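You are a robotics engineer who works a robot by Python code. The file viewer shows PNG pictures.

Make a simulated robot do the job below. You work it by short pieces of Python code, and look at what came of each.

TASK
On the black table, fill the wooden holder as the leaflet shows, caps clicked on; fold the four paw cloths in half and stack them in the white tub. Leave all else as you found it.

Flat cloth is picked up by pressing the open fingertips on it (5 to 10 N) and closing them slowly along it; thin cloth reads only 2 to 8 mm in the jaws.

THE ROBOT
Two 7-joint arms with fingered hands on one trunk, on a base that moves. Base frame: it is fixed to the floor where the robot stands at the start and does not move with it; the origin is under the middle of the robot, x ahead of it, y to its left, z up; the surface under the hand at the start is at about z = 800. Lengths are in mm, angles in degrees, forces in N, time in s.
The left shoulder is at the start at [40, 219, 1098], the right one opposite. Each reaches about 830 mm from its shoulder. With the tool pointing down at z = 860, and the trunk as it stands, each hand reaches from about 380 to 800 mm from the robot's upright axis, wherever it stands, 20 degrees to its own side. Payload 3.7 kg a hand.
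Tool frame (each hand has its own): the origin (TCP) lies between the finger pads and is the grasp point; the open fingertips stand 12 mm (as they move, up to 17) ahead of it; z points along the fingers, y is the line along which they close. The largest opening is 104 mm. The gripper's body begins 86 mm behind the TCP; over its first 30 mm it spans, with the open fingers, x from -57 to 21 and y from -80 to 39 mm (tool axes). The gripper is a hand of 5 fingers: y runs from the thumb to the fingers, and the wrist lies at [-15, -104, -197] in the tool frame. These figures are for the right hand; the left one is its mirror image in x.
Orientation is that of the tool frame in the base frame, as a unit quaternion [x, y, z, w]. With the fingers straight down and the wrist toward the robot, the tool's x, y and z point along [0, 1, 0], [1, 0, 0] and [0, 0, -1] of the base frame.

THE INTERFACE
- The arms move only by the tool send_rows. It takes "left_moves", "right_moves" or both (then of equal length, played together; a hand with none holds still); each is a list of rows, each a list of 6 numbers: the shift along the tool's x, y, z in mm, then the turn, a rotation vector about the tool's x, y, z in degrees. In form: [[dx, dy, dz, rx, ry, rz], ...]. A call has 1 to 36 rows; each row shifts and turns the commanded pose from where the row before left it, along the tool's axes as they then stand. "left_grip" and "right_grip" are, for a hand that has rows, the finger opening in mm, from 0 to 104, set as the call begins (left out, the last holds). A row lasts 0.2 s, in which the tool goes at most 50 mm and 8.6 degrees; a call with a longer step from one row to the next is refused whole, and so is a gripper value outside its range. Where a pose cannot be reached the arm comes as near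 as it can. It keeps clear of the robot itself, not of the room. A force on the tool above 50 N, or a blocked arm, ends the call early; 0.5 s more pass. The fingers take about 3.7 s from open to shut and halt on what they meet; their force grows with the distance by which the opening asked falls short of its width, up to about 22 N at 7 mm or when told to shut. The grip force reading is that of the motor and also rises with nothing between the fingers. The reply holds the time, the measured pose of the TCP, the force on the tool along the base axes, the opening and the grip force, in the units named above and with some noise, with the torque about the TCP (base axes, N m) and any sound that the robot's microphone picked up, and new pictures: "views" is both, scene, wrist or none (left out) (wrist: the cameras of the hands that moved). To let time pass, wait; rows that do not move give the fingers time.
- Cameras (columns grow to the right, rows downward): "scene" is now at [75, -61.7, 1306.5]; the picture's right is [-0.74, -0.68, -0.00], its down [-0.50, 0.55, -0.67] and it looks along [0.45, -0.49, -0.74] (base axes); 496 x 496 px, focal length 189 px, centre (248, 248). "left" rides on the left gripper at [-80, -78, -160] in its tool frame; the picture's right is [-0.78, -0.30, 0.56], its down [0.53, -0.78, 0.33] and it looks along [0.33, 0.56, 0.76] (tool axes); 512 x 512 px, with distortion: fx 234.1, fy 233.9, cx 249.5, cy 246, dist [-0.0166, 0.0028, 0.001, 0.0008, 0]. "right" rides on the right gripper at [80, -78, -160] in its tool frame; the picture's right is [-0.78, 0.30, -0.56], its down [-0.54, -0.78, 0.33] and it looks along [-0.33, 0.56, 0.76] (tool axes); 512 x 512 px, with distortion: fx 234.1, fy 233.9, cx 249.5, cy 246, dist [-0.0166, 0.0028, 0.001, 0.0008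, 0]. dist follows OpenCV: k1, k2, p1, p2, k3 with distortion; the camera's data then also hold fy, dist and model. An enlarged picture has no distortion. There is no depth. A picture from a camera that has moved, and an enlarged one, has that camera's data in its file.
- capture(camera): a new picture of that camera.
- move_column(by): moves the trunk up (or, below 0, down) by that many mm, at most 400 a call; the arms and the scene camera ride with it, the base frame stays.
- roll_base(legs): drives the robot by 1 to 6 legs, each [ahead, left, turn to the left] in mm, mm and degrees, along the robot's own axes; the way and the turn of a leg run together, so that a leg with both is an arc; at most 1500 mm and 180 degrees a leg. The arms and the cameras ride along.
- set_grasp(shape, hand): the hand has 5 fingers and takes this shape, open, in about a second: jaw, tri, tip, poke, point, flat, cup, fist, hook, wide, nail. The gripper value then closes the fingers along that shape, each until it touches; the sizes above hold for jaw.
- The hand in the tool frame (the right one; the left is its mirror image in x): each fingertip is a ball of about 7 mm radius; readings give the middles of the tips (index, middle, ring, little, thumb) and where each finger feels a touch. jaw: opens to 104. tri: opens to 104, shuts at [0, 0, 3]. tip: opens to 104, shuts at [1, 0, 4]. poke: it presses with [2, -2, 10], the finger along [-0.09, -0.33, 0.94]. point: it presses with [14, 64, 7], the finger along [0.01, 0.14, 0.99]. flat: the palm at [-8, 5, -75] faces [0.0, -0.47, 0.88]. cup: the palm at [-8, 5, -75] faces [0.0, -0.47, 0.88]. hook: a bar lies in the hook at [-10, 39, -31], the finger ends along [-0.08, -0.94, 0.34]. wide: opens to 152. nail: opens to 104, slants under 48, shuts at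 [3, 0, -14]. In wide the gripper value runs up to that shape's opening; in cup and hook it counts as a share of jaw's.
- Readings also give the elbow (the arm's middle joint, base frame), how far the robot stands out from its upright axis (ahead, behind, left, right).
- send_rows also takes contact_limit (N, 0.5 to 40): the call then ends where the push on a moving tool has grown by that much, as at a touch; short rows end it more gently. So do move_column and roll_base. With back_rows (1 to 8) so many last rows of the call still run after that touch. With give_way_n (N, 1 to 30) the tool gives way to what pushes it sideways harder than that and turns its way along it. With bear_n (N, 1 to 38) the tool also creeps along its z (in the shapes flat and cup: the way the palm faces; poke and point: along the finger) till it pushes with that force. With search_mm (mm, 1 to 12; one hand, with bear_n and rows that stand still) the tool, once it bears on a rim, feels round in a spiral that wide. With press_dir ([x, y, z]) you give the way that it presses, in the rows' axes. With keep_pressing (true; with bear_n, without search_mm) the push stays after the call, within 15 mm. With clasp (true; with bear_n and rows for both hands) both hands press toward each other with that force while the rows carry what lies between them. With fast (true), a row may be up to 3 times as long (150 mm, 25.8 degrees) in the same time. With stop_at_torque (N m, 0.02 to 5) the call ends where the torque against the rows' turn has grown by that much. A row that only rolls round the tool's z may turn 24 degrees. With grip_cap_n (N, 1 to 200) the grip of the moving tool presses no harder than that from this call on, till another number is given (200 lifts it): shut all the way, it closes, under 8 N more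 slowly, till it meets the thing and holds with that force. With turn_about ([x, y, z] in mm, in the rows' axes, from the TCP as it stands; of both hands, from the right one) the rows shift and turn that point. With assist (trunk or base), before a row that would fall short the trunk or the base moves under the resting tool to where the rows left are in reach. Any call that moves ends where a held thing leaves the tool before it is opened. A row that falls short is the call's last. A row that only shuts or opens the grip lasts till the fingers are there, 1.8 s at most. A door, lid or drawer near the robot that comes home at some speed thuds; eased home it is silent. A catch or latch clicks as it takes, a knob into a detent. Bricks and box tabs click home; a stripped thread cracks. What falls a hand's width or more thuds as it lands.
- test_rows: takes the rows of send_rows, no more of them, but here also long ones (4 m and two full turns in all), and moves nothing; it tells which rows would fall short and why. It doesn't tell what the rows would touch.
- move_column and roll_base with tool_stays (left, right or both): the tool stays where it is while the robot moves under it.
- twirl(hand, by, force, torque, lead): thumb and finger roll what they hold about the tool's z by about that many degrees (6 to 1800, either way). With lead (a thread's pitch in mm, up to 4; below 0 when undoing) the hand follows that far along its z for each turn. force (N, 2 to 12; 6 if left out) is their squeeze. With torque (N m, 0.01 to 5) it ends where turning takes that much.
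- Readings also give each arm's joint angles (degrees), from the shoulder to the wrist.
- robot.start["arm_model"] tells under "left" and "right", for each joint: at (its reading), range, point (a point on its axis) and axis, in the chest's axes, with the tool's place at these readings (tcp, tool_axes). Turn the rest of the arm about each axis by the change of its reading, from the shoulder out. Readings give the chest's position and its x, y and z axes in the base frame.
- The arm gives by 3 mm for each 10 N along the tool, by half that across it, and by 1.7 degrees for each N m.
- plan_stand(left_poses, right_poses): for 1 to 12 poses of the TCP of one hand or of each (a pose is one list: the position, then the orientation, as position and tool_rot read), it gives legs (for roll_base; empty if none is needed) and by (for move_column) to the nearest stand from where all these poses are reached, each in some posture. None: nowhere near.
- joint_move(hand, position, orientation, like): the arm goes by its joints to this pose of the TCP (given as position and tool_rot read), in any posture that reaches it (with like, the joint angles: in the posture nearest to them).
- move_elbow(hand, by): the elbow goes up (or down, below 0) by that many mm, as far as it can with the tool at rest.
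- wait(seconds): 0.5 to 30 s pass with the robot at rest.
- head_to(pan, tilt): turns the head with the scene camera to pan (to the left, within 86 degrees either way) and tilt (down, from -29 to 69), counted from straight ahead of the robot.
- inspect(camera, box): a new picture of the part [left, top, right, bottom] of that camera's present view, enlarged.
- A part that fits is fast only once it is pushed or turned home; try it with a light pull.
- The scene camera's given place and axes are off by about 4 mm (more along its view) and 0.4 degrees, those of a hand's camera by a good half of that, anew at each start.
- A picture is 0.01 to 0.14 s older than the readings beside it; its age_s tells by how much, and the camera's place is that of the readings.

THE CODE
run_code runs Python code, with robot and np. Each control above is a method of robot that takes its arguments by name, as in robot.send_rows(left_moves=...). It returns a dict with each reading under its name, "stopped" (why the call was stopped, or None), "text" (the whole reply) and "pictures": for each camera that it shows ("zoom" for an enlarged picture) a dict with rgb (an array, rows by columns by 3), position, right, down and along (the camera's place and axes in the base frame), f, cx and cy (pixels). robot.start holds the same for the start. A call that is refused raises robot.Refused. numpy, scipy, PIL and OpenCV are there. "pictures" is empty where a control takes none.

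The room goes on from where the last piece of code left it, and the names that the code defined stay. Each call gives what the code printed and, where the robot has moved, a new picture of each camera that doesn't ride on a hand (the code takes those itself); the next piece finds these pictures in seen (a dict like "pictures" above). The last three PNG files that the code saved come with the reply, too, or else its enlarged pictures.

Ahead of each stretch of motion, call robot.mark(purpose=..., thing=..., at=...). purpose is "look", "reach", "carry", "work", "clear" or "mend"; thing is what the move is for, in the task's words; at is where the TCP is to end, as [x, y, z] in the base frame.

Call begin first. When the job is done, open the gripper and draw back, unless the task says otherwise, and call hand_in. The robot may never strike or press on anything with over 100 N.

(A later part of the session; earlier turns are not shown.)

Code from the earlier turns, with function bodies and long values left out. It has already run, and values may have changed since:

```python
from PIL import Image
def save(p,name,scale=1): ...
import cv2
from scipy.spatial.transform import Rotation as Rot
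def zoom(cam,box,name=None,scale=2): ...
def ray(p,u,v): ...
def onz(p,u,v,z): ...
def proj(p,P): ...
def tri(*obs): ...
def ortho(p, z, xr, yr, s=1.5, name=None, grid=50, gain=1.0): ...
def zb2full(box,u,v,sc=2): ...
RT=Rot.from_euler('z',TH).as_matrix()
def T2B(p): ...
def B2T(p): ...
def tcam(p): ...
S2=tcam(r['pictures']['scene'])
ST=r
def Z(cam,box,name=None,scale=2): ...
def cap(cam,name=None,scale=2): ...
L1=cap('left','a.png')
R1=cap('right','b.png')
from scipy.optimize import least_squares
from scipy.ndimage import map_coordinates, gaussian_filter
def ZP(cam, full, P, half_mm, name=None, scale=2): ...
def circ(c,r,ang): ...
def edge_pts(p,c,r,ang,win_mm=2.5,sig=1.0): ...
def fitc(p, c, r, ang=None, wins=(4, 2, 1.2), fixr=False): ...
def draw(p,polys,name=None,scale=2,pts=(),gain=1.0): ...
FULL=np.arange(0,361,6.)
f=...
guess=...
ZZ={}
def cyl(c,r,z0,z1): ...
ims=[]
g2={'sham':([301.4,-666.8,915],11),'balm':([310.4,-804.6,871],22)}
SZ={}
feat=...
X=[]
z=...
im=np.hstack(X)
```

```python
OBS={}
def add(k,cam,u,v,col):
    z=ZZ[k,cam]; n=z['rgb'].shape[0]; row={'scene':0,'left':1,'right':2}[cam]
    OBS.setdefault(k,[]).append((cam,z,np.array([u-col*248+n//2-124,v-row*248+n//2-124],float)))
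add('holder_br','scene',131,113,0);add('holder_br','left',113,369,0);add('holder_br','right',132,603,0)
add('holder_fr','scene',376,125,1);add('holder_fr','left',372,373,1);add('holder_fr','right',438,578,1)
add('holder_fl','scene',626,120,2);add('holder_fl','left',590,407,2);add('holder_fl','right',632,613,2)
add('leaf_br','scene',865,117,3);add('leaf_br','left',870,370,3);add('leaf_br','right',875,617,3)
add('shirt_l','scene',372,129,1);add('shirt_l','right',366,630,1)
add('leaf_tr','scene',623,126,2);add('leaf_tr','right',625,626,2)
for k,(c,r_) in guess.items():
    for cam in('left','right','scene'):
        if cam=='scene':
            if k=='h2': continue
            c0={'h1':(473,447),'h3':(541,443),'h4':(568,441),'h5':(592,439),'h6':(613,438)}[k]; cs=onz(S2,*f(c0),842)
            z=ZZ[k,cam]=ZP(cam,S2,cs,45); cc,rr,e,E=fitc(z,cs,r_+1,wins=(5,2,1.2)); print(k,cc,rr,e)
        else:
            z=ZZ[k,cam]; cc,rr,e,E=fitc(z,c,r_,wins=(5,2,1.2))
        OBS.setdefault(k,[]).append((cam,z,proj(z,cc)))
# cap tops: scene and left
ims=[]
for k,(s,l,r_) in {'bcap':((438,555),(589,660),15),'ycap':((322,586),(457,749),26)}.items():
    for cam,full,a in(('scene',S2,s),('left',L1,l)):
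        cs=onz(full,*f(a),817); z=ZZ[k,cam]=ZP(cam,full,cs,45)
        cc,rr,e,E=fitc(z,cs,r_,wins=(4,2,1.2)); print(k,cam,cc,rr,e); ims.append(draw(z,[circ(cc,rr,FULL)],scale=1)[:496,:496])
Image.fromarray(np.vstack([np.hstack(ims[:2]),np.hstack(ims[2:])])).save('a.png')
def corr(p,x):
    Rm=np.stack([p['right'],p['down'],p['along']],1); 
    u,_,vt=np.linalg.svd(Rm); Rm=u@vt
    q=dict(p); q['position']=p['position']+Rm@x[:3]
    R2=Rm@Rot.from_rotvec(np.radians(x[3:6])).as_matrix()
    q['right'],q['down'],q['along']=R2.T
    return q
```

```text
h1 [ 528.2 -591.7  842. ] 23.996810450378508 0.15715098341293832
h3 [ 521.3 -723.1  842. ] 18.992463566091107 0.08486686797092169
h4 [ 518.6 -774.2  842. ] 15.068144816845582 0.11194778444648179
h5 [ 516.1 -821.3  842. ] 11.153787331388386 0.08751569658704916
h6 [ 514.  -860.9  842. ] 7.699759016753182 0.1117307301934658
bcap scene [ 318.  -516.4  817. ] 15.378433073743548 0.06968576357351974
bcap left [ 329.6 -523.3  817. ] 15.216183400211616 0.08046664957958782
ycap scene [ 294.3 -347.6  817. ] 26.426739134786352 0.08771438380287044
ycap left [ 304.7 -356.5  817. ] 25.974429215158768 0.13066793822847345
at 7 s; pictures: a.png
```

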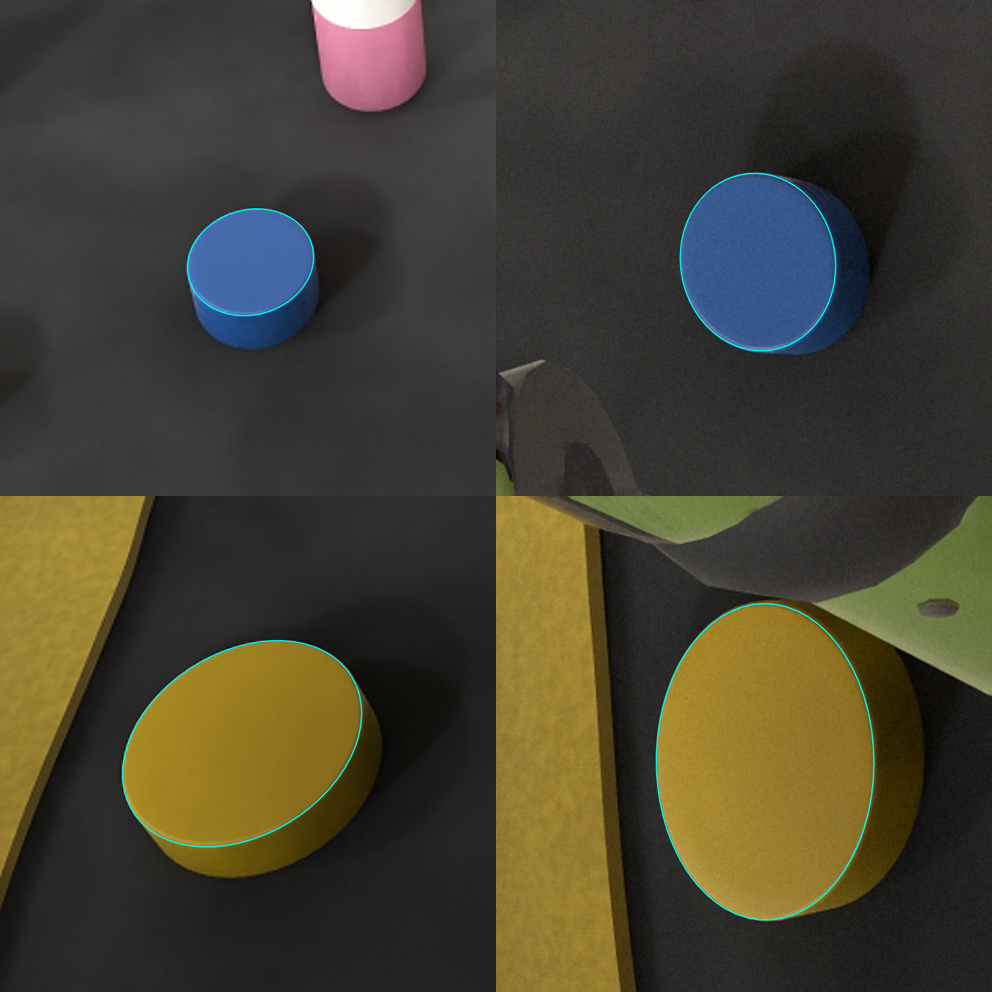

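```python
for k,(s,l,r_) in {'bcap':((438,555),(589,660),15),'ycap':((322,586),(457,749),26)}.items():
    OBS[k]=[]
    for cam,full,a in(('scene',S2,s),('left',L1,l)):
        cs=onz(full,*f(a),817); z=ZZ[k,cam]; cc,rr,e,E=fitc(z,cs,r_); OBS[k].append((cam,z,proj(z,cc)))
names=list(OBS); X0=np.array([tri(*[(z,*uv) for c,z,uv in OBS[k]])[0] for k in names])
cams=['scene','left','right']; pri={'scene':[6,6,9,.5,.5,.5],'left':[3,3,3,.3,.3,.3],'right':[1.5,1.5,1.5,.2,.2,.2]}
def res(x):
    C={c:x[i*6:i*6+6] for i,c in enumerate(cams)}; P=x[18:].reshape(-1,3); o=[]
    for k,Pk in zip(names,P):
        for c,z,uv in OBS[k]:
            o+=list((proj(corr(z,C[c]),Pk)-uv)/z['f']*500/0.25)
    for c in cams:o+=list(C[c]/pri[c])
    hz=np.array([P[names.index(k)][2] for k in names if k[0]=='h']); o+=list((hz-hz.mean())/0.5)
    return np.array(o)
s=least_squares(res,np.r_[np.zeros(18),X0.ravel()]); np.set_printoptions(precision=2)
CORR={c:s.x[i*6:i*6+6] for i,c in enumerate(cams)}; print(CORR, np.sqrt(np.mean(s.fun**2)))
PT={k:P for k,P in zip(names,s.x[18:].reshape(-1,3))}
for k in PT: print(k,PT[k])
np.set_printoptions(precision=1)
```

```text
{'scene': array([ 0.18,  1.14,  7.02,  0.73,  0.05, -0.15]), 'left': array([ 0.87,  0.01,  2.92,  0.14, -0.16,  0.15]), 'right': array([ 0.41,  0.05, -0.87, -0.18, -0.01, -0.22])} 0.3511713277313252
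holder_br [ 573.   -896.9   832.41]
holder_fr [ 482.18 -892.69  832.16]
holder_fl [ 497.69 -551.67  832.37]
leaf_br [ 609.06 -971.66  795.24]
shirt_l [  131.02 -1132.19   728.97]
leaf_tr [ 762.21 -972.84 1059.59]
h1 [ 549.45 -594.57  832.56]
h2 [ 546.29 -664.44  832.39]
h3 [ 543.24 -729.08  832.51]
h4 [ 540.97 -781.52  832.41]
h5 [ 538.77 -829.88  832.37]
h6 [ 536.89 -870.62  832.32]
bcap [ 334.55 -517.92  804.87]
ycap [ 309.74 -346.09  804.28]
at 7 s; pictures: none, as the robot has not moved
```

```python
from scipy.spatial.transform import Slerp
def pose(hand,r=None):
    r=r or ST
    return B2T(r[hand+'_position']), RT.T@Rot.from_quat(r[hand+'_tool_rot']).as_matrix()
RDOWN=np.array([[0,1,0],[1,0,0],[0,0,-1.]])
def RD(yaw=0,tx=0,ty=0):
    return Rot.from_euler('z',yaw,degrees=True).as_matrix()@RDOWN@Rot.from_euler('xy',[tx,ty],degrees=True).as_matrix()
def ang(Ra,Rb): return np.degrees(np.linalg.norm(Rot.from_matrix(Ra.T@Rb).as_rotvec()))
def dense(wps,blend=40):
    # wps: list of (p,R[,blend]); corners rounded
    P=[np.array(w[0],float) for w in wps]; Rs=Rot.from_matrix([w[1] for w in wps]); sl=Slerp(np.arange(len(P)),Rs)
    L=[max(np.linalg.norm(P[i+1]-P[i]),5.5*ang(wps[i][1],wps[i+1][1]),1e-6) for i in range(len(P)-1)]
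    def lin(t):
        i=min(int(t),len(P)-2); return P[i]+(P[i+1]-P[i])*(t-i)
    cs=[]
    for i in range(1,len(P)-1):
        b=wps[i][2] if len(wps[i])>2 else blend
        cs.append((i,min(b/L[i-1],0.5 if i>1 else 0.8),min(b/L[i],0.5 if i<len(P)-2 else 0.8)))
    out=[]
    for t in np.linspace(0,len(P)-1,200*(len(P)-1)+1):
        p=lin(t); R=sl(t)
        for i,u,v in cs:
            if u>0 and i-u<t<i+v:
                s=0.5*(t-(i-u))/u if t<i else 0.5+0.5*(t-i)/v
                p=(1-s)**2*lin(i-u)+2*s*(1-s)*P[i]+s*s*lin(i+v)
                Ra,Rb=sl(i-u+s*u),sl(i+s*v); R=Ra*Rot.from_rotvec(s*(Ra.inv()*Rb).as_rotvec())
        out.append((p,R))
    Pd=np.array([o[0] for o in out]); Rd=Rot.concatenate([o[1] for o in out])
    return Pd,Rd
def cost(Pd,Rd,v,w):
    d=np.maximum(np.linalg.norm(np.diff(Pd,axis=0),axis=1)/v,np.degrees((Rd[:-1].inv()*Rd[1:]).magnitude())/w)
    return np.r_[0,np.cumsum(d+1e-9)]
def profile(n):
    w=np.ones(n); e=[0.35,0.7] if n>=5 else ([0.55] if n>=3 else [])
    for i,x in enumerate(e): w[i]=x; w[-1-i]=x
    return w
def nrows(C):
    n=1
    while profile(n).sum()<C[-1]: n+=1
    return n
def sample(Pd,Rd,C,n):
    s=np.r_[0,np.cumsum(profile(n))]; s=s/s[-1]*C[-1]
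    idx=np.interp(s,C,np.arange(len(C))); sl=Slerp(np.arange(len(C)),Rd)
    return np.stack([np.interp(idx,np.arange(len(C)),Pd[:,k]) for k in range(3)],1), sl(np.clip(idx,0,len(C)-1)).as_matrix()
def torows(P,R):
    return [[float(x) for x in np.r_[R[i].T@(P[i+1]-P[i]),np.degrees(Rot.from_matrix(R[i].T@R[i+1]).as_rotvec())]] for i in range(len(P)-1)]
def plan(left=None,right=None,v=42,w=7.5,blend=40,nmin=1,start=None):
    D={}
    for h,wp in(('left',left),('right',right)):
        if wp is None: continue
        Pd,Rd=dense([(start or {}).get(h) or pose(h)]+list(wp),blend); D[h]=(Pd,Rd,cost(Pd,Rd,v,w))
    n=max([nrows(d[2]) for d in D.values()]+[nmin])
    return {h+'_moves':torows(*sample(*d,n)) for h,d in D.items()}
def show(r,hands=('right',)):
    for h in hands:
        p,R=pose(h,r); e=Rot.from_matrix(R@RDOWN.T).as_euler('xyz',degrees=True)
        print(h,'p',p,'eul',e,'F',B2T(r[h+'_wrist_force']),'open',r[h+'_opening'],'grip',r[h+'_finger_force'],'q',np.array(r[h+'_joint angles']).round(0))
    known=('clock','left_','right_','trunk','robot x','stands','chest','head')
    ex=[l for l in r['text'].split('\n') if not l.startswith(known) or 'touch' in l or 'mean' in l]
    print('t',r['clock'],'stopped',r['stopped'],ex)
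def send(rows,**kw):
    global ST
    ST=robot.send_rows(**rows,**kw); show(ST,[h for h in('left','right') if h+'_moves' in rows]); return ST
def go(left=None,right=None,v=42,w=7.5,blend=40,nmin=1,still=0,**kw):
    rows=plan(left,right,v,w,blend,nmin)
    for k in rows: rows[k]+= [[0.]*6]*still
    return send(rows,**kw)
def test(left=None,right=None,start=None,**k):
    rows=plan(left,right,start=start,**k); print([len(x) for x in rows.values()], robot.test_rows(**rows)['text'])
def mark(purpose,thing,at): robot.mark(purpose=purpose,thing=thing,at=[float(x) for x in T2B(at)])
show(ST,('left','right')); print('base',B2T([*ST['robot x, y, heading'][:2],0]))
LPARK=([340,-190,1076],RD(-55))
test(left=[LPARK],right=[([300,-668,985],RD(15))])
test(right=[([300,-668,985],RD(15)),([300,-668,880],RD(15)),([300,-668,960],RD(15)),([545,-596,960],RD(15)),([545,-596,885],RD(15))],v=50)
```

```text
left p [ 315.9 -604.2 1076.2] eul [ 0.1 -0.1  1.6] F [ 0.1 -0.1 -0.3] open 103.7 grip 0.1 q [119.   7. -86.  99. -98.  94. -88.]
right p [ 267.4 -910.6 1074.7] eul [ 0.2 -0.3  1.3] F [ 0.3 -0.1 -0.2] open 103.7 grip 0.1 q [ 16.  93.  21. 122.  92. -87.  33.]
t 7.4 stopped None []
base [-111.8 -541.7    0. ]
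[12, 12] left hand would fall short: row 9, 10, 11, 12 (row 9: joint 7 at its end (1 is at the shoulder); short by 26.0 mm and 4.0 degrees; another posture of the arm reaches the last pose; with assist the robot looks for a place from which the rows are in reach)
left fingertips at the last pose, as now bent (base frame): [[263.0, -351.0, 1074.0], [280.0, -348.0, 1073.0], [296.0, -344.0, 1077.0], [310.0, -337.0, 1096.0], [239.0, -237.0, 1075.0]]
right fingertips at the last pose, as now bent (base frame): [[111.0, -728.0, 984.0], [111.0, -745.0, 983.0], [109.0, -762.0, 987.0], [106.0, -777.0, 1006.0], [-6.0, -724.0, 984.0]]
[16] right hand would fall short: row 12, 13, 14, 16 (row 12: the arm would meet the other arm; short by 25.0 mm and 0.0 degrees; another posture of the arm reaches the last pose; with assist the robot looks for a place from which the rows are in reach)
right fingertips at the last pose, as now bent (base frame): [[367.0, -744.0, 884.0], [366.0, -761.0, 883.0], [365.0, -778.0, 887.0], [361.0, -793.0, 906.0], [250.0, -740.0, 885.0]]
at 7 s; pictures: scene
```

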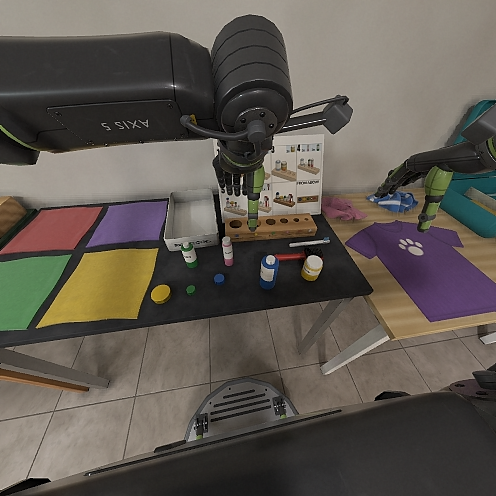

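```python
AM=robot.start['arm_model']
def chest(r=None):
    r=r or ST
    return B2T(r['chest position']), RT.T@np.array(r['chest axes']).T
def fk(h,q,ch=None,pts=False):
    m=AM[h]; Rc=np.eye(3); t=np.zeros(3); J=[]
    for i in range(7):
        a=np.array(m['axis'][i]); a/=np.linalg.norm(a); p=np.array(m['point'][i])
        J.append((Rc@p+t,Rc@a))
        Ri=Rot.from_rotvec(a*np.radians(q[i]-m['at'][i])).as_matrix()
        t=Rc@(p-Ri@p)+t; Rc=Rc@Ri
    P=Rc@np.array(m['tcp'])+t; R=Rc@np.array(m['tool_axes']).T
    c,Cm=ch or chest()
    if pts: return Cm@P+c,Cm@R,[(Cm@a+c,Cm@b) for a,b in J]
    return Cm@P+c,Cm@R
def ik(h,P,R,q0,ch=None,it=60,center=0.0):
    q=np.array(q0,float); rg=np.array(AM[h]['range'])
    for _ in range(it):
        p,Rq,J=fk(h,q,ch,True)
        e=np.r_[np.array(P)-p,200*Rot.from_matrix(R@Rq.T).as_rotvec()]
        Jm=np.array([np.r_[np.cross(a,p-o),200*a] for o,a in J]).T
        Ji=Jm.T@np.linalg.inv(Jm@Jm.T+25*np.eye(6)); dq=np.degrees(Ji@e)
        if center:
            u=(q-rg.mean(1))/(rg[:,1]-rg[:,0])*2; dq+=(np.eye(7)-Ji@Jm)@(-center*u**3*20)
        dq*=min(1,15/max(np.abs(dq).max(),1e-9)); q=np.clip(q+dq,rg[:,0],rg[:,1])
        if np.linalg.norm(e)<0.2 and not center: break
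    return q,float(np.linalg.norm(e)),J[3][0]
for h in('left','right'): print(fk(h,ST[h+'_joint angles'])[0],pose(h)[0])
for P,y in(([340,-190,1076],0),([400,-200,1076],-20),([400,-200,1076],-35),([420,-250,1030],-40)):
    print(P,y,ik('left',P,RD(y),ST['left_joint angles']),ik('left',P,RD(y),ST['left_joint angles'],center=1))
    test(left=[(P,RD(y))])
```

```text
[ 315.  -602.2 1077.5] [ 315.9 -604.2 1076.2]
[ 266.5 -908.3 1076.8] [ 267.4 -910.6 1074.7]
[340, -190, 1076] 0 (array([ 114.7,   73.2,  -84.5,  109.9,  -94.9,   84.9, -144.3]), 0.0021932963629629006, array([  20.6,  -20.9, 1146. ])) (array([ 103.8,   72.5,  -71.5,  109.9,  -97.1,   88.4, -144.6]), 0.03375164030411128, array([  29.5,  -21.8, 1131.1]))
[12] every row is in reach
left fingertips at the last pose, as now bent (base frame): [[306.0, -319.0, 1074.0], [313.0, -303.0, 1073.0], [320.0, -288.0, 1077.0], [322.0, -273.0, 1096.0], [199.0, -273.0, 1075.0]]
[400, -200, 1076] -20 (array([ 109.2,   64.9,  -82.8,   92.3,  -85.6,   77.5, -171.7]), 0.0007273356427935818, array([  64.6,  -39.2, 1150.6])) (array([ 101.3,   64.1,  -72.1,   92.3,  -89. ,   81.2, -171.5]), 0.06118532504351741, array([  72.6,  -40.7, 1134.6]))
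[12] every row is in reach
left fingertips at the last pose, as now bent (base frame): [[348.0, -365.0, 1074.0], [359.0, -353.0, 1073.0], [371.0, -341.0, 1077.0], [378.0, -327.0, 1096.0], [262.0, -286.0, 1075.0]]
[400, -200, 1076] -35 (array([  90.4,   60.2,  -56. ,   85.4,  -85.8,   87.8, -172. ]), 63.1578940507977, array([  93.4,  -50.3, 1110.8])) (array([  95.2,   61.5,  -63.4,   85.4,  -82.9,   84.9, -172. ]), 64.13656617094962, array([  86.9,  -47.2, 1122.1]))
[12] left hand would fall short: row 10, 11, 12 (row 10: joint 7 at its end (1 is at the shoulder); short by 17.0 mm and 2.0 degrees; another posture of the arm reaches the last pose; with assist the robot looks for a place from which the rows are in reach)
left fingertips at the last pose, as now bent (base frame): [[335.0, -374.0, 1074.0], [350.0, -366.0, 1073.0], [364.0, -357.0, 1077.0], [375.0, -346.0, 1096.0], [273.0, -275.0, 1075.0]]
[420, -250, 1030] -40 (array([  86.2,   56.2,  -59.6,   87.6,  -86.8,   80.8, -172. ]), 64.26089799191459, array([ 112.8,  -62.9, 1096. ])) (array([  90. ,   57.3,  -65.2,   87.6,  -84.4,   78.3, -172. ]), 64.89880166557913, array([ 108.6,  -60.1, 1106.2]))
[11] left hand would fall short: row 9, 10, 11 (row 9: joint 7 at its end (1 is at the shoulder); short by 8.0 mm and 1.0 degrees; another posture of the arm reaches the last pose; with assist the robot looks for a place from which the rows are in reach)
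left fingertips at the last pose, as now bent (base frame): [[333.0, -431.0, 1028.0], [348.0, -423.0, 1027.0], [363.0, -415.0, 1032.0], [375.0, -405.0, 1051.0], [279.0, -326.0, 1029.0]]
at 7 s; pictures: scene
```

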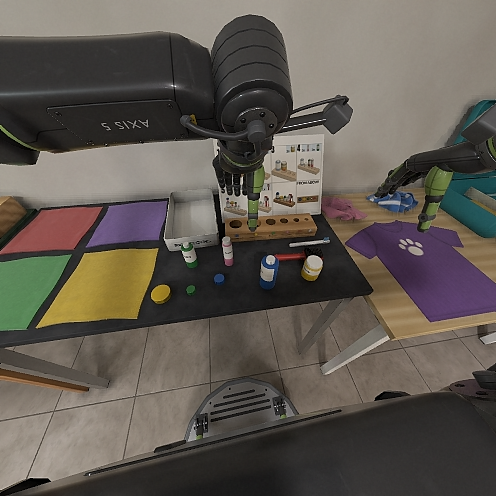

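```python
q0=np.array(ST['left_joint angles'])
for P,y in(([380,-190,1060],-50),([360,-170,1060],-55),([400,-220,1076],-50)):
  for seed in([60,70,-20,90,60,-80,-20],[30,70,10,100,60,-80,-20]):
    q,e,el=ik('left',P,RD(y),seed,center=1); print(P,y,q,round(e,2),el)
q1,e,el=ik('left',[380,-190,1060],RD(-50),[60,70,-20,90,60,-80,-20],center=1)
for t in np.linspace(0,1,9):
    p,R,J=fk('left',q0+(q1-q0)*t,pts=True); print(round(t,2),p,'elbow',J[3][0],'z',R[:,2].round(2))
```

```text
[380, -190, 1060] -50 [ 88.   62.9 -55.9  83.7 103.6 -89.5 -26.8] 0.03 [  81.   -42.8 1103.6]
[380, -190, 1060] -50 [ 88.   62.9 -55.9  83.7 103.6 -89.5 -26.8] 0.03 [  81.   -42.8 1103.6]
[360, -170, 1060] -55 [ 87.3  65.9 -54.9  83.1 107.6 -92.4 -33.8] 0.03 [  66.2  -35.1 1102.7]
[360, -170, 1060] -55 [ 87.3  65.9 -54.9  83.1 107.5 -92.4 -33.8] 0.03 [  66.2  -35.1 1102.7]
[400, -220, 1076] -50 [ 91.7  57.1 -57.9  80.7 101.8 -89.8 -23.7] 0.03 [ 107.9  -60.  1114.2]
[400, -220, 1076] -50 [ 91.7  57.1 -57.9  80.7 101.8 -89.8 -23.7] 0.03 [ 107.9  -60.  1114.2]
0.0 [ 315.  -602.2 1077.5] elbow [ 204.  -297.4 1252.5] z [ 0. -0. -1.]
0.12 [ 255.1 -667.  1104.7] elbow [ 208.2 -258.6 1232.8] z [-0.4 -0.5 -0.7]
0.25 [ 244.6 -696.4 1223.1] elbow [ 206.7 -220.6 1211.3] z [-0.6 -0.8 -0.1]
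0.38 [ 318.4 -646.9 1358.4] elbow [ 199.3 -184.2 1189.2] z [-0.2 -0.8  0.6]
0.5 [ 443.3 -520.  1419.1] elbow [ 185.9 -149.7 1167.4] z [ 0.4 -0.3  0.8]
0.62 [ 546.1 -367.  1366.6] elbow [ 166.8 -117.9 1147. ] z [0.9 0.2 0.5]
0.75 [ 568.6 -250.8 1238.9] elbow [ 142.5  -89.2 1129.1] z [ 0.9  0.4 -0.2]
0.88 [ 502.4 -199.5 1116.1] elbow [ 113.6  -64.  1114.3] z [ 0.5  0.3 -0.8]
1.0 [ 380. -190. 1060.] elbow [  81.   -42.8 1103.7] z [ 0. -0. -1.]
at 7 s; pictures: none, as the robot has not moved
```

```python
def jmove(hand,P,R,like=None):
    global ST
    kw={} if like is None else {'like':[float(x) for x in like]}
    ST=robot.joint_move(hand=hand,position=[float(x) for x in T2B(P)],orientation=[float(x) for x in Rot.from_matrix(RT@R).as_quat()],**kw); show(ST,[hand]); return ST
LP=[380,-190,1060]
mark('clear','left hand, out of the way of the wooden holder',LP)
try:
    jmove('left',LP,RD(-50),q1)
except robot.Refused as e: print('refused',e)
```

```text
left p [ 380.5 -189.8 1060.4] eul [  0.    0.2 -50.1] F [0.3 0.1 0.1] open 103.7 grip 0.3 q [ 87.  62. -54.  84. 103. -90. -27.]
t 13.7 stopped None []
at 14 s; pictures: scene
```

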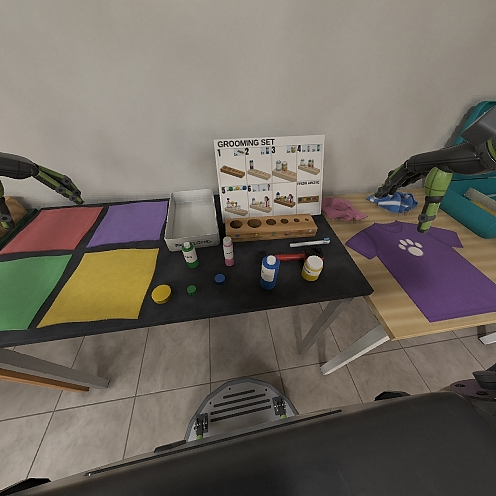

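```python
mark('reach','shampoo bottle',[301,-666,880])
ST=robot.set_grasp(shape='tri',hand='right'); print(ST['right_fingertips'])
go(right=[([301,-667,965],RD(15))],right_grip=72,still=1); print(ST['right_fingertips'])
R2=cap('right','a.png'); S3=cap('scene'); L2=cap('left','b.png')
Z('scene',[200,150,360,310],'c.png')
```

```text
[[8.9, 58.5, 2.9], [-8.5, 59.4, 3.9], [-24.7, -7.2, -52.3], [-35.6, -9.5, -54.7], [-0.8, -58.9, 2.3]]
right p [ 300.5 -666.4  966.9] eul [ 0.1 -0.1 15.2] F [ 0.2 -0.  -0.6] open 72.6 grip 0.0 q [-38. 137.  47. 134.  75. -51.  80.]
t 17.7 stopped None ["right joints allow a turn about the tool's z of: [50.0, -130.0]"]
[[9.0, 43.1, 4.4], [-8.4, 42.4, 3.7], [-24.8, -6.4, -54.8], [-37.4, -7.6, -62.4], [0.2, -43.9, 3.2]]
at 18 s; pictures: scene, a.png, b.png, c.png
```

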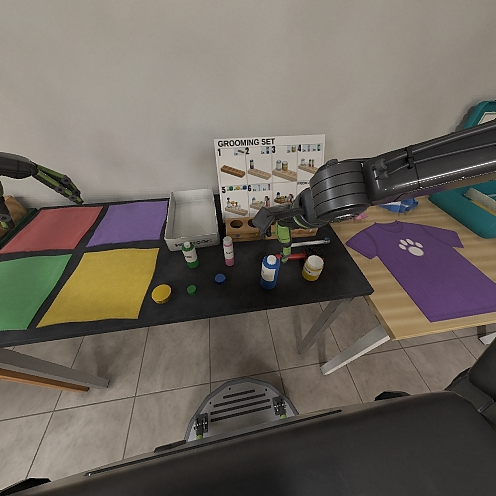

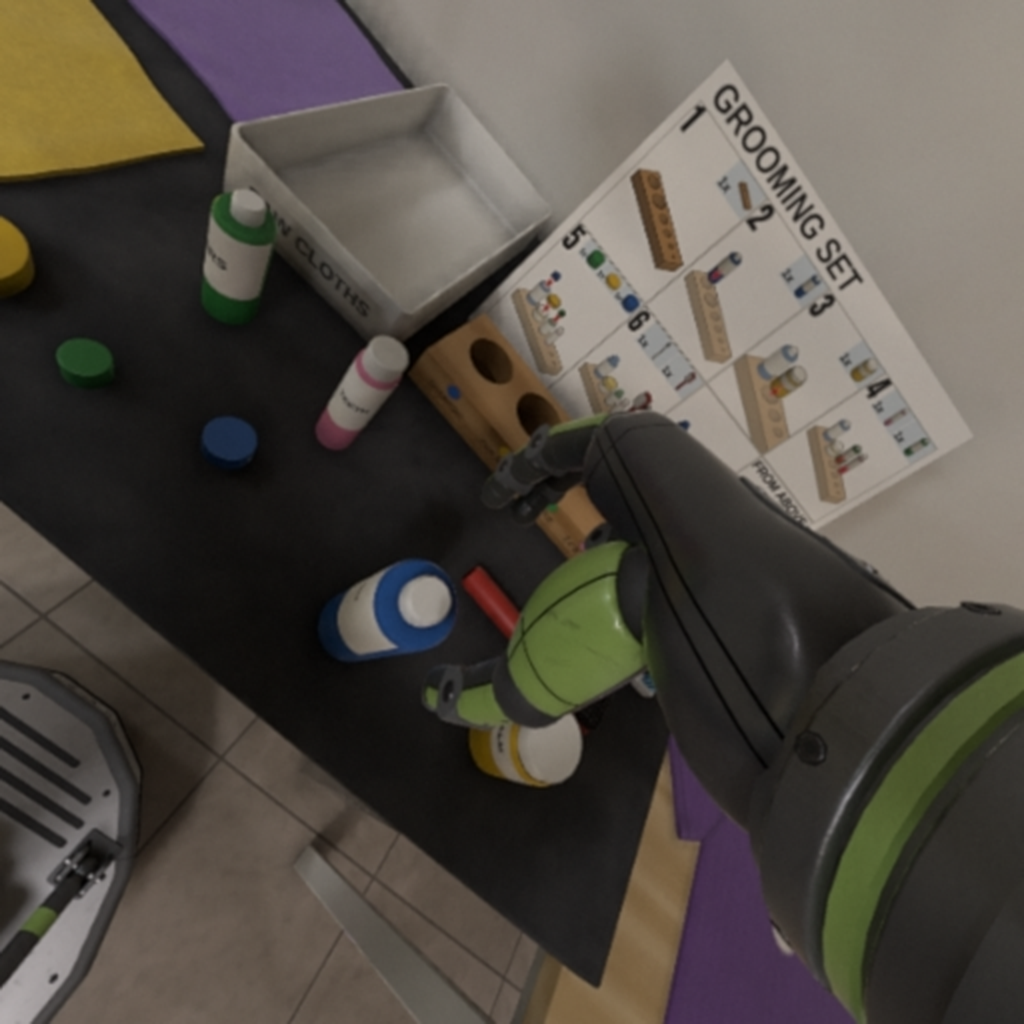

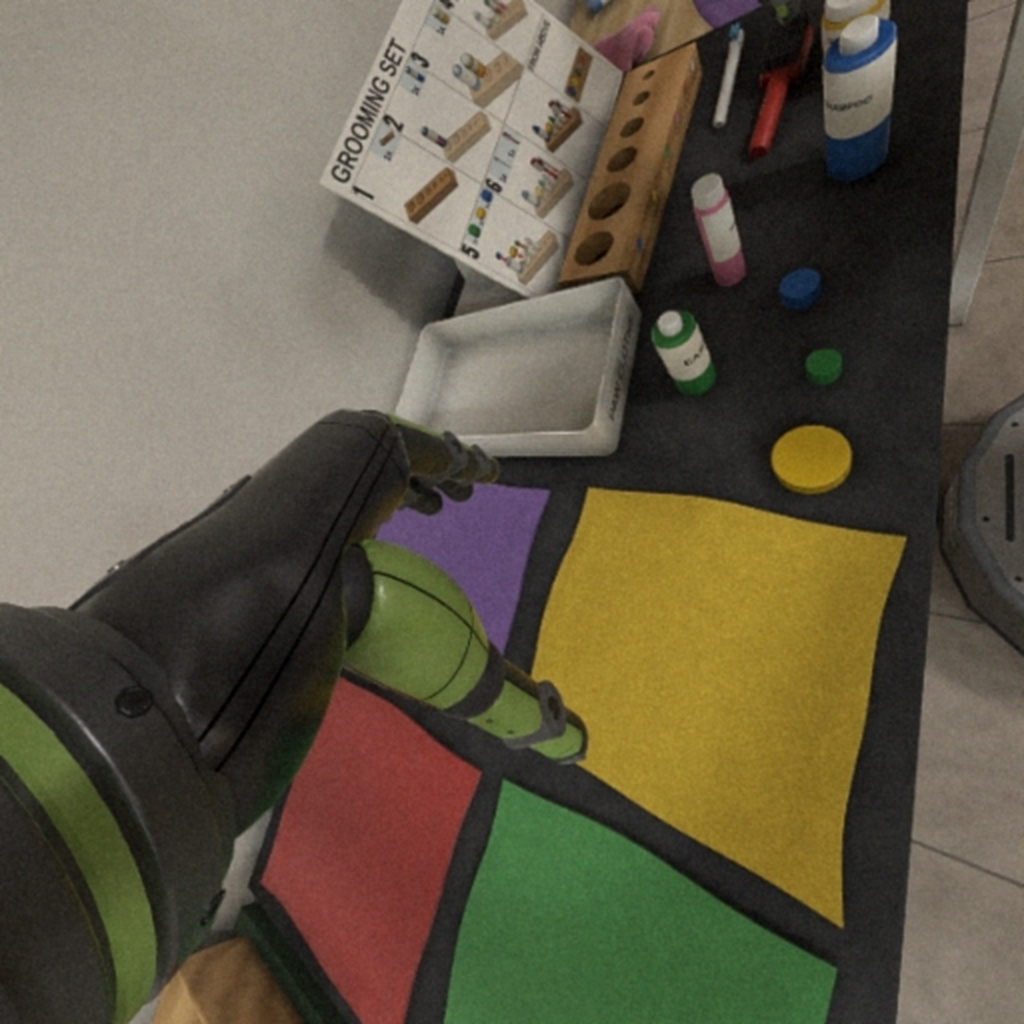

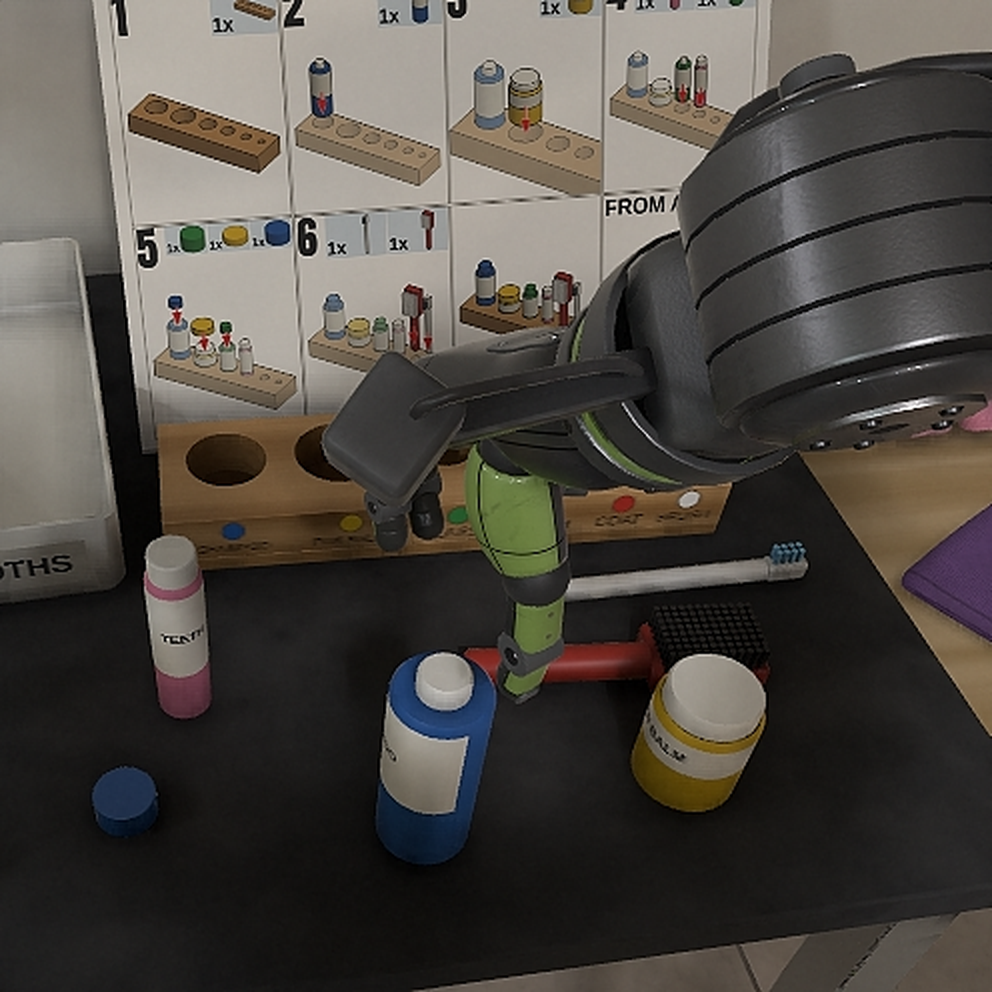

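```python
OB={k:[(c,c+'1',z,uv) for c,z,uv in v] for k,v in OBS.items()}
RAD={'h1':24.5,'h2':27.5,'h3':19.5,'h4':15.5,'h5':11.4,'h6':7.9,'bcap':15.4,'ycap':26.3,'gcap':12.5}
PT['gcap']=onz(corr(S2,CORR['scene']),*f((381,578)),805)
def addc(k,cam,view,full,ims=None,ang=None,wins=(8,3,1.2)):
    zc=corr(full,CORR[cam]); z=ZP(cam,zc,PT[k],45); zc=corr(z,CORR[cam])
    cc,rr,e,E=fitc(zc,PT[k],RAD[k],ang=ang,wins=wins); print(k,view,cc,round(rr,2),round(e,2))
    OB[k]=[o for o in OB.get(k,[]) if o[1]!=view]+[(cam,view,z,proj(zc,cc))]
    if ims is not None: ims.append(cv2.resize(draw(zc,[circ(cc,rr,FULL)],scale=1),(248,248),interpolation=cv2.INTER_AREA))
def sheet(ims,name,n=5):
    ims=list(ims)
    while len(ims)%n: ims.append(np.zeros_like(ims[0]))
    Image.fromarray(np.vstack([np.hstack(ims[i:i+n]) for i in range(0,len(ims),n)])).save(name)
ims=[]
for k in('h1','bcap','gcap'): addc(k,'right','right2',R2,ims)
for k in('h1','h2','h3','h4','h5','h6','bcap','gcap','ycap'): addc(k,'left','left2',L2,ims)
for k in('h1','bcap','gcap','ycap'): addc(k,'scene','scene2',S3,ims)
sheet(ims,'a.png',4)
```

```text
h1 right2 [ 545.1 -594.8  832.6] 24.5 0.11
bcap right2 [ 330.6 -519.5  804.9] 15.81 0.07
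gcap right2 [ 304.  -434.1  805. ] 12.81 0.07
h1 left2 [ 542.4 -598.7  832.6] 24.19 0.11
h2 left2 [ 539.3 -667.5  832.4] 27.15 0.16
h3 left2 [ 536.4 -731.2  832.5] 19.14 0.14
h4 left2 [ 534.  -782.9  832.4] 15.19 0.14
h5 left2 [ 531.7 -830.4  832.4] 11.22 0.16
h6 left2 [ 529.7 -870.4  832.3] 7.76 0.18
bcap left2 [ 330.1 -524.5  804.9] 15.66 0.06
gcap left2 [ 303.2 -431.5  805. ] 12.47 0.14
ycap left2 [ 304.3 -349.1  804.3] 25.99 0.07
h1 scene2 [ 549.7 -594.6  832.6] 24.68 0.1
bcap scene2 [ 334.5 -518.1  804.9] 15.78 0.06
gcap scene2 [ 308.4 -432.9  805. ] 12.73 0.06
ycap scene2 [ 309.9 -346.2  804.3] 27.04 0.06
at 18 s; pictures: a.png
```

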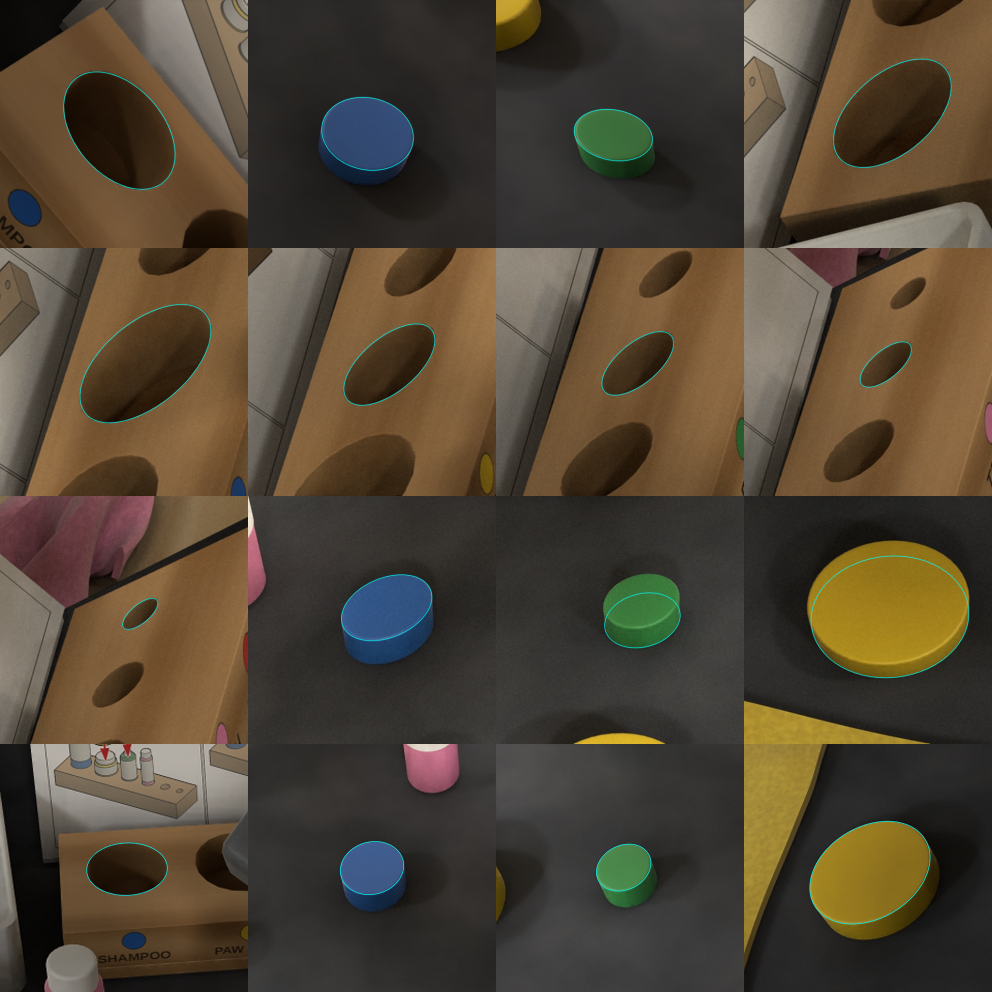

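```python
ims=[]
sv={k:PT[k].copy() for k in('gcap','ycap')}
PT['gcap']=np.array([303.2,-438.5,805]);PT['ycap']=np.array([304.3,-354,804.3])
for k in('gcap','ycap'): addc(k,'left','left2',L2,ims,wins=(2.5,1.5,1))
PT.update(sv)
# leaflet's top corners and other sharp corners in the new views
X=[];cand=[('leaf_tr','right','right2',(973,436)),('leaf_tl','right','right2',(726,60)),('holder_fl','right','right2',(408,374)),('leaf_tl','left','left2',(319,182)),('leaf_br','left','left2',(625,73)),('leaf_tl','scene','scene2',(428,280)),('leaf_tr','scene','scene2',(649,269))]
CZ=[]
for k,cam,view,a in cand:
    u,v=int(a[0]/2),int(a[1]/2); z=Z(cam,[u-20,v-20,u+20,v+20]); CZ.append(z); n=z['rgb'].shape[0]; ims.append(z['rgb'][n//2-124:n//2+124,n//2-124:n//2+124])
sheet(ims,'a.png',3)
```

```text
gcap left2 [ 304.5 -440.3  805. ] 12.62 0.08
ycap left2 [ 305.6 -355.2  804.3] 26.75 0.06
at 18 s; pictures: a.png
```

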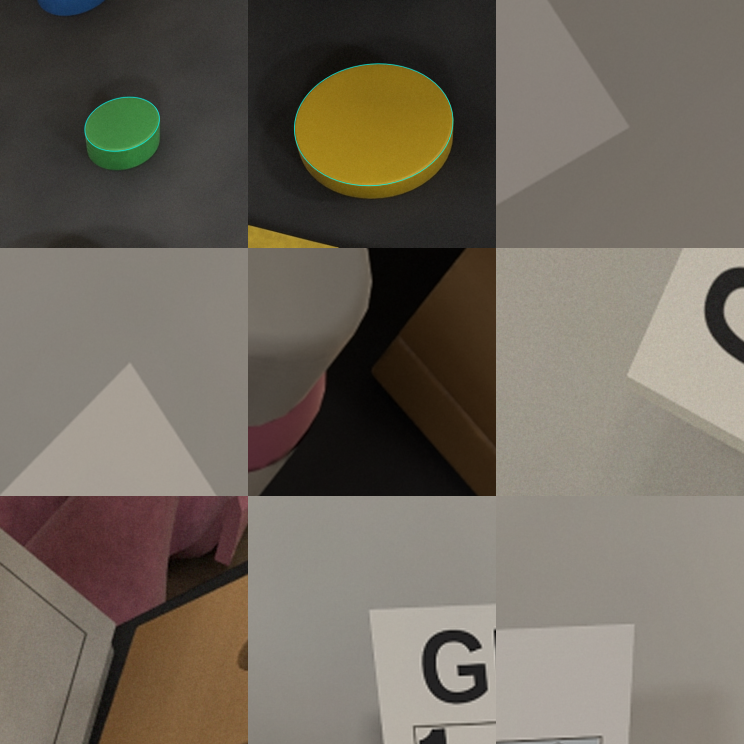

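```python
pix=[(629,127),(130,363),None,(627,376),(116,625),(369,610),(634,624)]
for i,((k,cam,view,a),z,px) in enumerate(zip(cand,CZ,pix)):
    if px is None: continue
    j=i+2; n=z['rgb'].shape[0]
    OB.setdefault(k,[]).append((cam,view,z,np.array([px[0]-(j%3)*248+n//2-124,px[1]-(j//3)*248+n//2-124],float)))
def BA(verbose=True):
    global CORR,VC,PT
    names=[k for k in OB if len(OB[k])>=2]; X0=np.array([tri(*[(z,*uv) for c,v,z,uv in OB[k]])[0] for k in names])
    views=sorted({v for k in names for c,v,z,uv in OB[k]}); nv=len(views)
    pri={'scene':[4,4,7,.45,.45,.45],'left':[2.3,2.3,3.5,.25,.25,.25],'right':[2.3,2.3,3.5,.25,.25,.25]}
    pv={'scene':[.7,.7,.7,.1,.1,.1],'left':[2.5,2.5,2.5,.3,.3,.3],'right':[1.5,1.5,1.5,.2,.2,.2]}
    def res(x):
        C={c:x[i*6:i*6+6] for i,c in enumerate(cams)}; V={v:x[18+i*6:24+i*6] for i,v in enumerate(views)}; P=x[18+6*nv:].reshape(-1,3); o=[]
        for k,Pk in zip(names,P):
            for c,v,z,uv in OB[k]: o+=list((proj(corr(z,C[c]+V[v]),Pk)-uv)/z['f']*500/0.25)
        for c in cams:o+=list(C[c]/pri[c])
        for v in views:o+=list(V[v]/pv[[c for c in cams if v.startswith(c)][0]])
        hz=np.array([P[names.index(k)][2] for k in names if k[0]=='h']); o+=list((hz-hz.mean())/0.5)
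        return np.array(o)
    s=least_squares(res,np.r_[np.zeros(18+6*nv),X0.ravel()],loss='soft_l1',f_scale=2)
    CORR={c:s.x[i*6:i*6+6] for i,c in enumerate(cams)}; VC={v:s.x[18+i*6:24+i*6] for i,v in enumerate(views)}
    PT.update({k:P for k,P in zip(names,s.x[18+6*nv:].reshape(-1,3))})
    with np.printoptions(precision=2):
        print(CORR,np.sqrt(np.mean(s.fun**2))); print(VC)
    if verbose:
        for k in names: print(k,PT[k])
BA()
```

```text
{'scene': array([ 2.32, -0.89,  8.24,  0.46,  0.09, -0.27]), 'left': array([ 0.79,  0.61, -0.21,  0.03, -0.11,  0.05]), 'right': array([ 0.12, -0.6 , -2.17, -0.31,  0.02, -0.2 ])} 0.3231542757174449
{'left1': array([ 1.47,  0.42,  0.91, -0.12,  0.01,  0.1 ]), 'left2': array([-0.49,  0.3 , -1.02,  0.17, -0.16, -0.02]), 'right1': array([-0.11,  0.44, -0.32, -0.05, -0.19, -0.19]), 'right2': array([ 0.16, -0.7 , -0.06, -0.13,  0.21,  0.05]), 'scene1': array([0.04, 0.01, 0.03, 0.01, 0.  , 0.  ]), 'scene2': array([ 0.02, -0.04,  0.04,  0.01,  0.  , -0.01])}
holder_br [ 564.9 -894.6  837.4]
holder_fr [ 475.5 -890.7  837.3]
holder_fl [ 490.1 -554.3  837.5]
leaf_br [ 600.5 -968.3  800.5]
shirt_l [  129.  -1127.3   737.5]
leaf_tr [ 752.7 -969.1 1060.4]
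h1 [ 541.2 -596.5  837.5]
h2 [ 538.2 -665.4  837.4]
h3 [ 535.4 -729.2  837.4]
h4 [ 533.2 -780.9  837.4]
h5 [ 531.1 -828.6  837.4]
h6 [ 529.3 -868.8  837.4]
bcap [ 328.9 -521.4  811.3]
ycap [ 304.  -352.6  811.4]
gcap [ 303.1 -437.5  811.4]
leaf_tl [ 752.1 -547.1 1061.7]
at 18 s; pictures: none, as the robot has not moved
```

```python
from scipy.spatial import ConvexHull
A48=np.radians(np.arange(0,360,5.))
def ring(c,ax,r,h):
    ax=np.array(ax,float); ax/=np.linalg.norm(ax); u=np.cross(ax,[0.3,0.9,0.31]); u/=np.linalg.norm(u); v=np.cross(ax,u)
    return np.array(c)+ax*h+r*(np.outer(np.cos(A48),u)+np.outer(np.sin(A48),v))
def hull(p,P):
    uv=proj(p,P); h=ConvexHull(uv); return uv[h.vertices],h.equations
def sdist(eq,E): return (E@eq[:,:2].T+eq[:,2]).max(1)
def sil_edges(p,parts,win_mm,step=5,mask=None):
    im=gaussian_filter(p['rgb'].astype(float),(1,1,0))**0.7
    H=[hull(p,P) for P in parts]; out=[]
    ppm=p['f']/((parts[0].mean(0)-p['position'])@p['along'])
    t=np.linspace(-win_mm,win_mm,33)*ppm
    for i,(V,eq) in enumerate(H):
        V=np.vstack([V,V[:1]]); s=np.r_[0,np.cumsum(np.linalg.norm(np.diff(V,axis=0),axis=1))]; ss=np.arange(0,s[-1],step)
        Q=np.stack([np.interp(ss,s,V[:,0]),np.interp(ss,s,V[:,1])],1); T=np.roll(Q,-1,0)-np.roll(Q,1,0); T/=np.linalg.norm(T,axis=1)[:,None]; N=np.stack([T[:,1],-T[:,0]],1)
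        keep=np.ones(len(Q),bool)
        for j in range(i+1,len(H)): keep&=sdist(H[j][1],Q)>1.0*ppm
        E=[]
        for q,n in zip(Q[keep],N[keep]):
            uv=q+np.outer(t,n)
            if (uv<1).any() or (uv>im.shape[0]-2).any(): continue
            if mask is not None and not mask(q): continue
            sv=np.stack([map_coordinates(im[...,k],[uv[:,1],uv[:,0]],order=1) for k in range(3)],-1)
            g=np.linalg.norm(np.gradient(sv,axis=0),axis=1); k=int(np.argmax(g))
            if k in(0,len(t)-1): continue
            den=g[k-1]-2*g[k]+g[k+1]; o=0.5*(g[k-1]-g[k+1])/den if den else 0
            E.append(uv[k]+o*(uv[k+1]-uv[k-1])/2)
        out.append(np.array(E).reshape(-1,2))
    return out,ppm
def silfit(views,model,x0,sig,wins=(4,2.5,1.5,1.0),masks=None):
    x=np.array(x0,float); sig=np.array(sig,float); x0=np.array(x0,float)
    for w in wins:
        ED=[sil_edges(p,model(x),w,mask=masks[i] if masks else None) for i,p in enumerate(views)]
        def res(x):
            o=[]; parts=model(x)
            for p,(Es,ppm) in zip(views,ED):
                for P,E in zip(parts,Es):
                    if len(E): o.append(sdist(hull(p,P)[1],E)/ppm)
            return np.r_[np.concatenate(o),(x-x0)/sig*0.5]
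        s=least_squares(res,x,loss='cauchy',f_scale=max(0.25,w/6),diff_step=None,x_scale=1); x=s.x
    return x,float(np.median(np.abs(s.fun)))
def drawsil(p,parts,size=496,gain=1.0):
    im=np.clip(p['rgb']*float(gain),0,255).astype(np.uint8).copy()
    for P in parts:
        V,_=hull(p,P); cv2.polylines(im,[np.round(V*16).astype(np.int32)],True,(0,255,255),1,cv2.LINE_AA,4)
    return cv2.resize(im,(size,size),interpolation=cv2.INTER_AREA)
def bottle(x):
    # a,l,z0,r,hbody,rneck,htop
    c=x[:3]; ax=[0,0,1]; r,hb,rn,ht=x[3:7]
    return [np.vstack([ring(c,ax,r-1,0),ring(c,ax,r,1.5),ring(c,ax,r,hb-3),ring(c,ax,r-2.5,hb)]),np.vstack([ring(c,ax,rn,hb),ring(c,ax,rn,ht-2),ring(c,ax,rn-1.5,ht)])]
def VZ(cam,view,full,P,half):
    x=CORR[cam]+VC.get(view,0); return corr(ZP(cam,corr(full,x),P,half),x)
BOT={}; ims=[]
init={'sham':[302,-666,796,22.5,103,12,116],'balm':[313,-806,796,25.5,56,22,69],'ears':[411,-437,796,17.5,80,9,93],'teeth':[397,-557,796,13.5,92,11.5,106]}
for k,x0 in init.items():
    c=np.array(x0[:3])+[0,0,x0[6]/2]
    vs=[VZ('scene','scene2',S3,c,75),VZ('right','right2',R2,c,75),VZ('left','left2',L2,c,75)]
    ZZ[k,'v2']=vs
    x,e=silfit(vs[:2] if k=='balm' else vs,bottle,x0,[5,5,3,2,5,2,5]); BOT[k]=x; print(k,x,round(e,2))
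    ims+=[drawsil(p,bottle(x),330) for p in vs]
sheet(ims,'a.png',3)
```

```text
sham [ 298.2 -665.8  797.    23.3  109.    12.   120.3] 0.11
balm [ 310.7 -806.2  796.6   26.2   56.8   23.    68. ] 0.08
ears [ 407.7 -435.9  798.    18.4   79.1    9.1   97.4] 0.18
teeth [ 393.8 -556.6  797.8   14.3   93.3   14.1  106.4] 0.12
at 18 s; pictures: a.png
```

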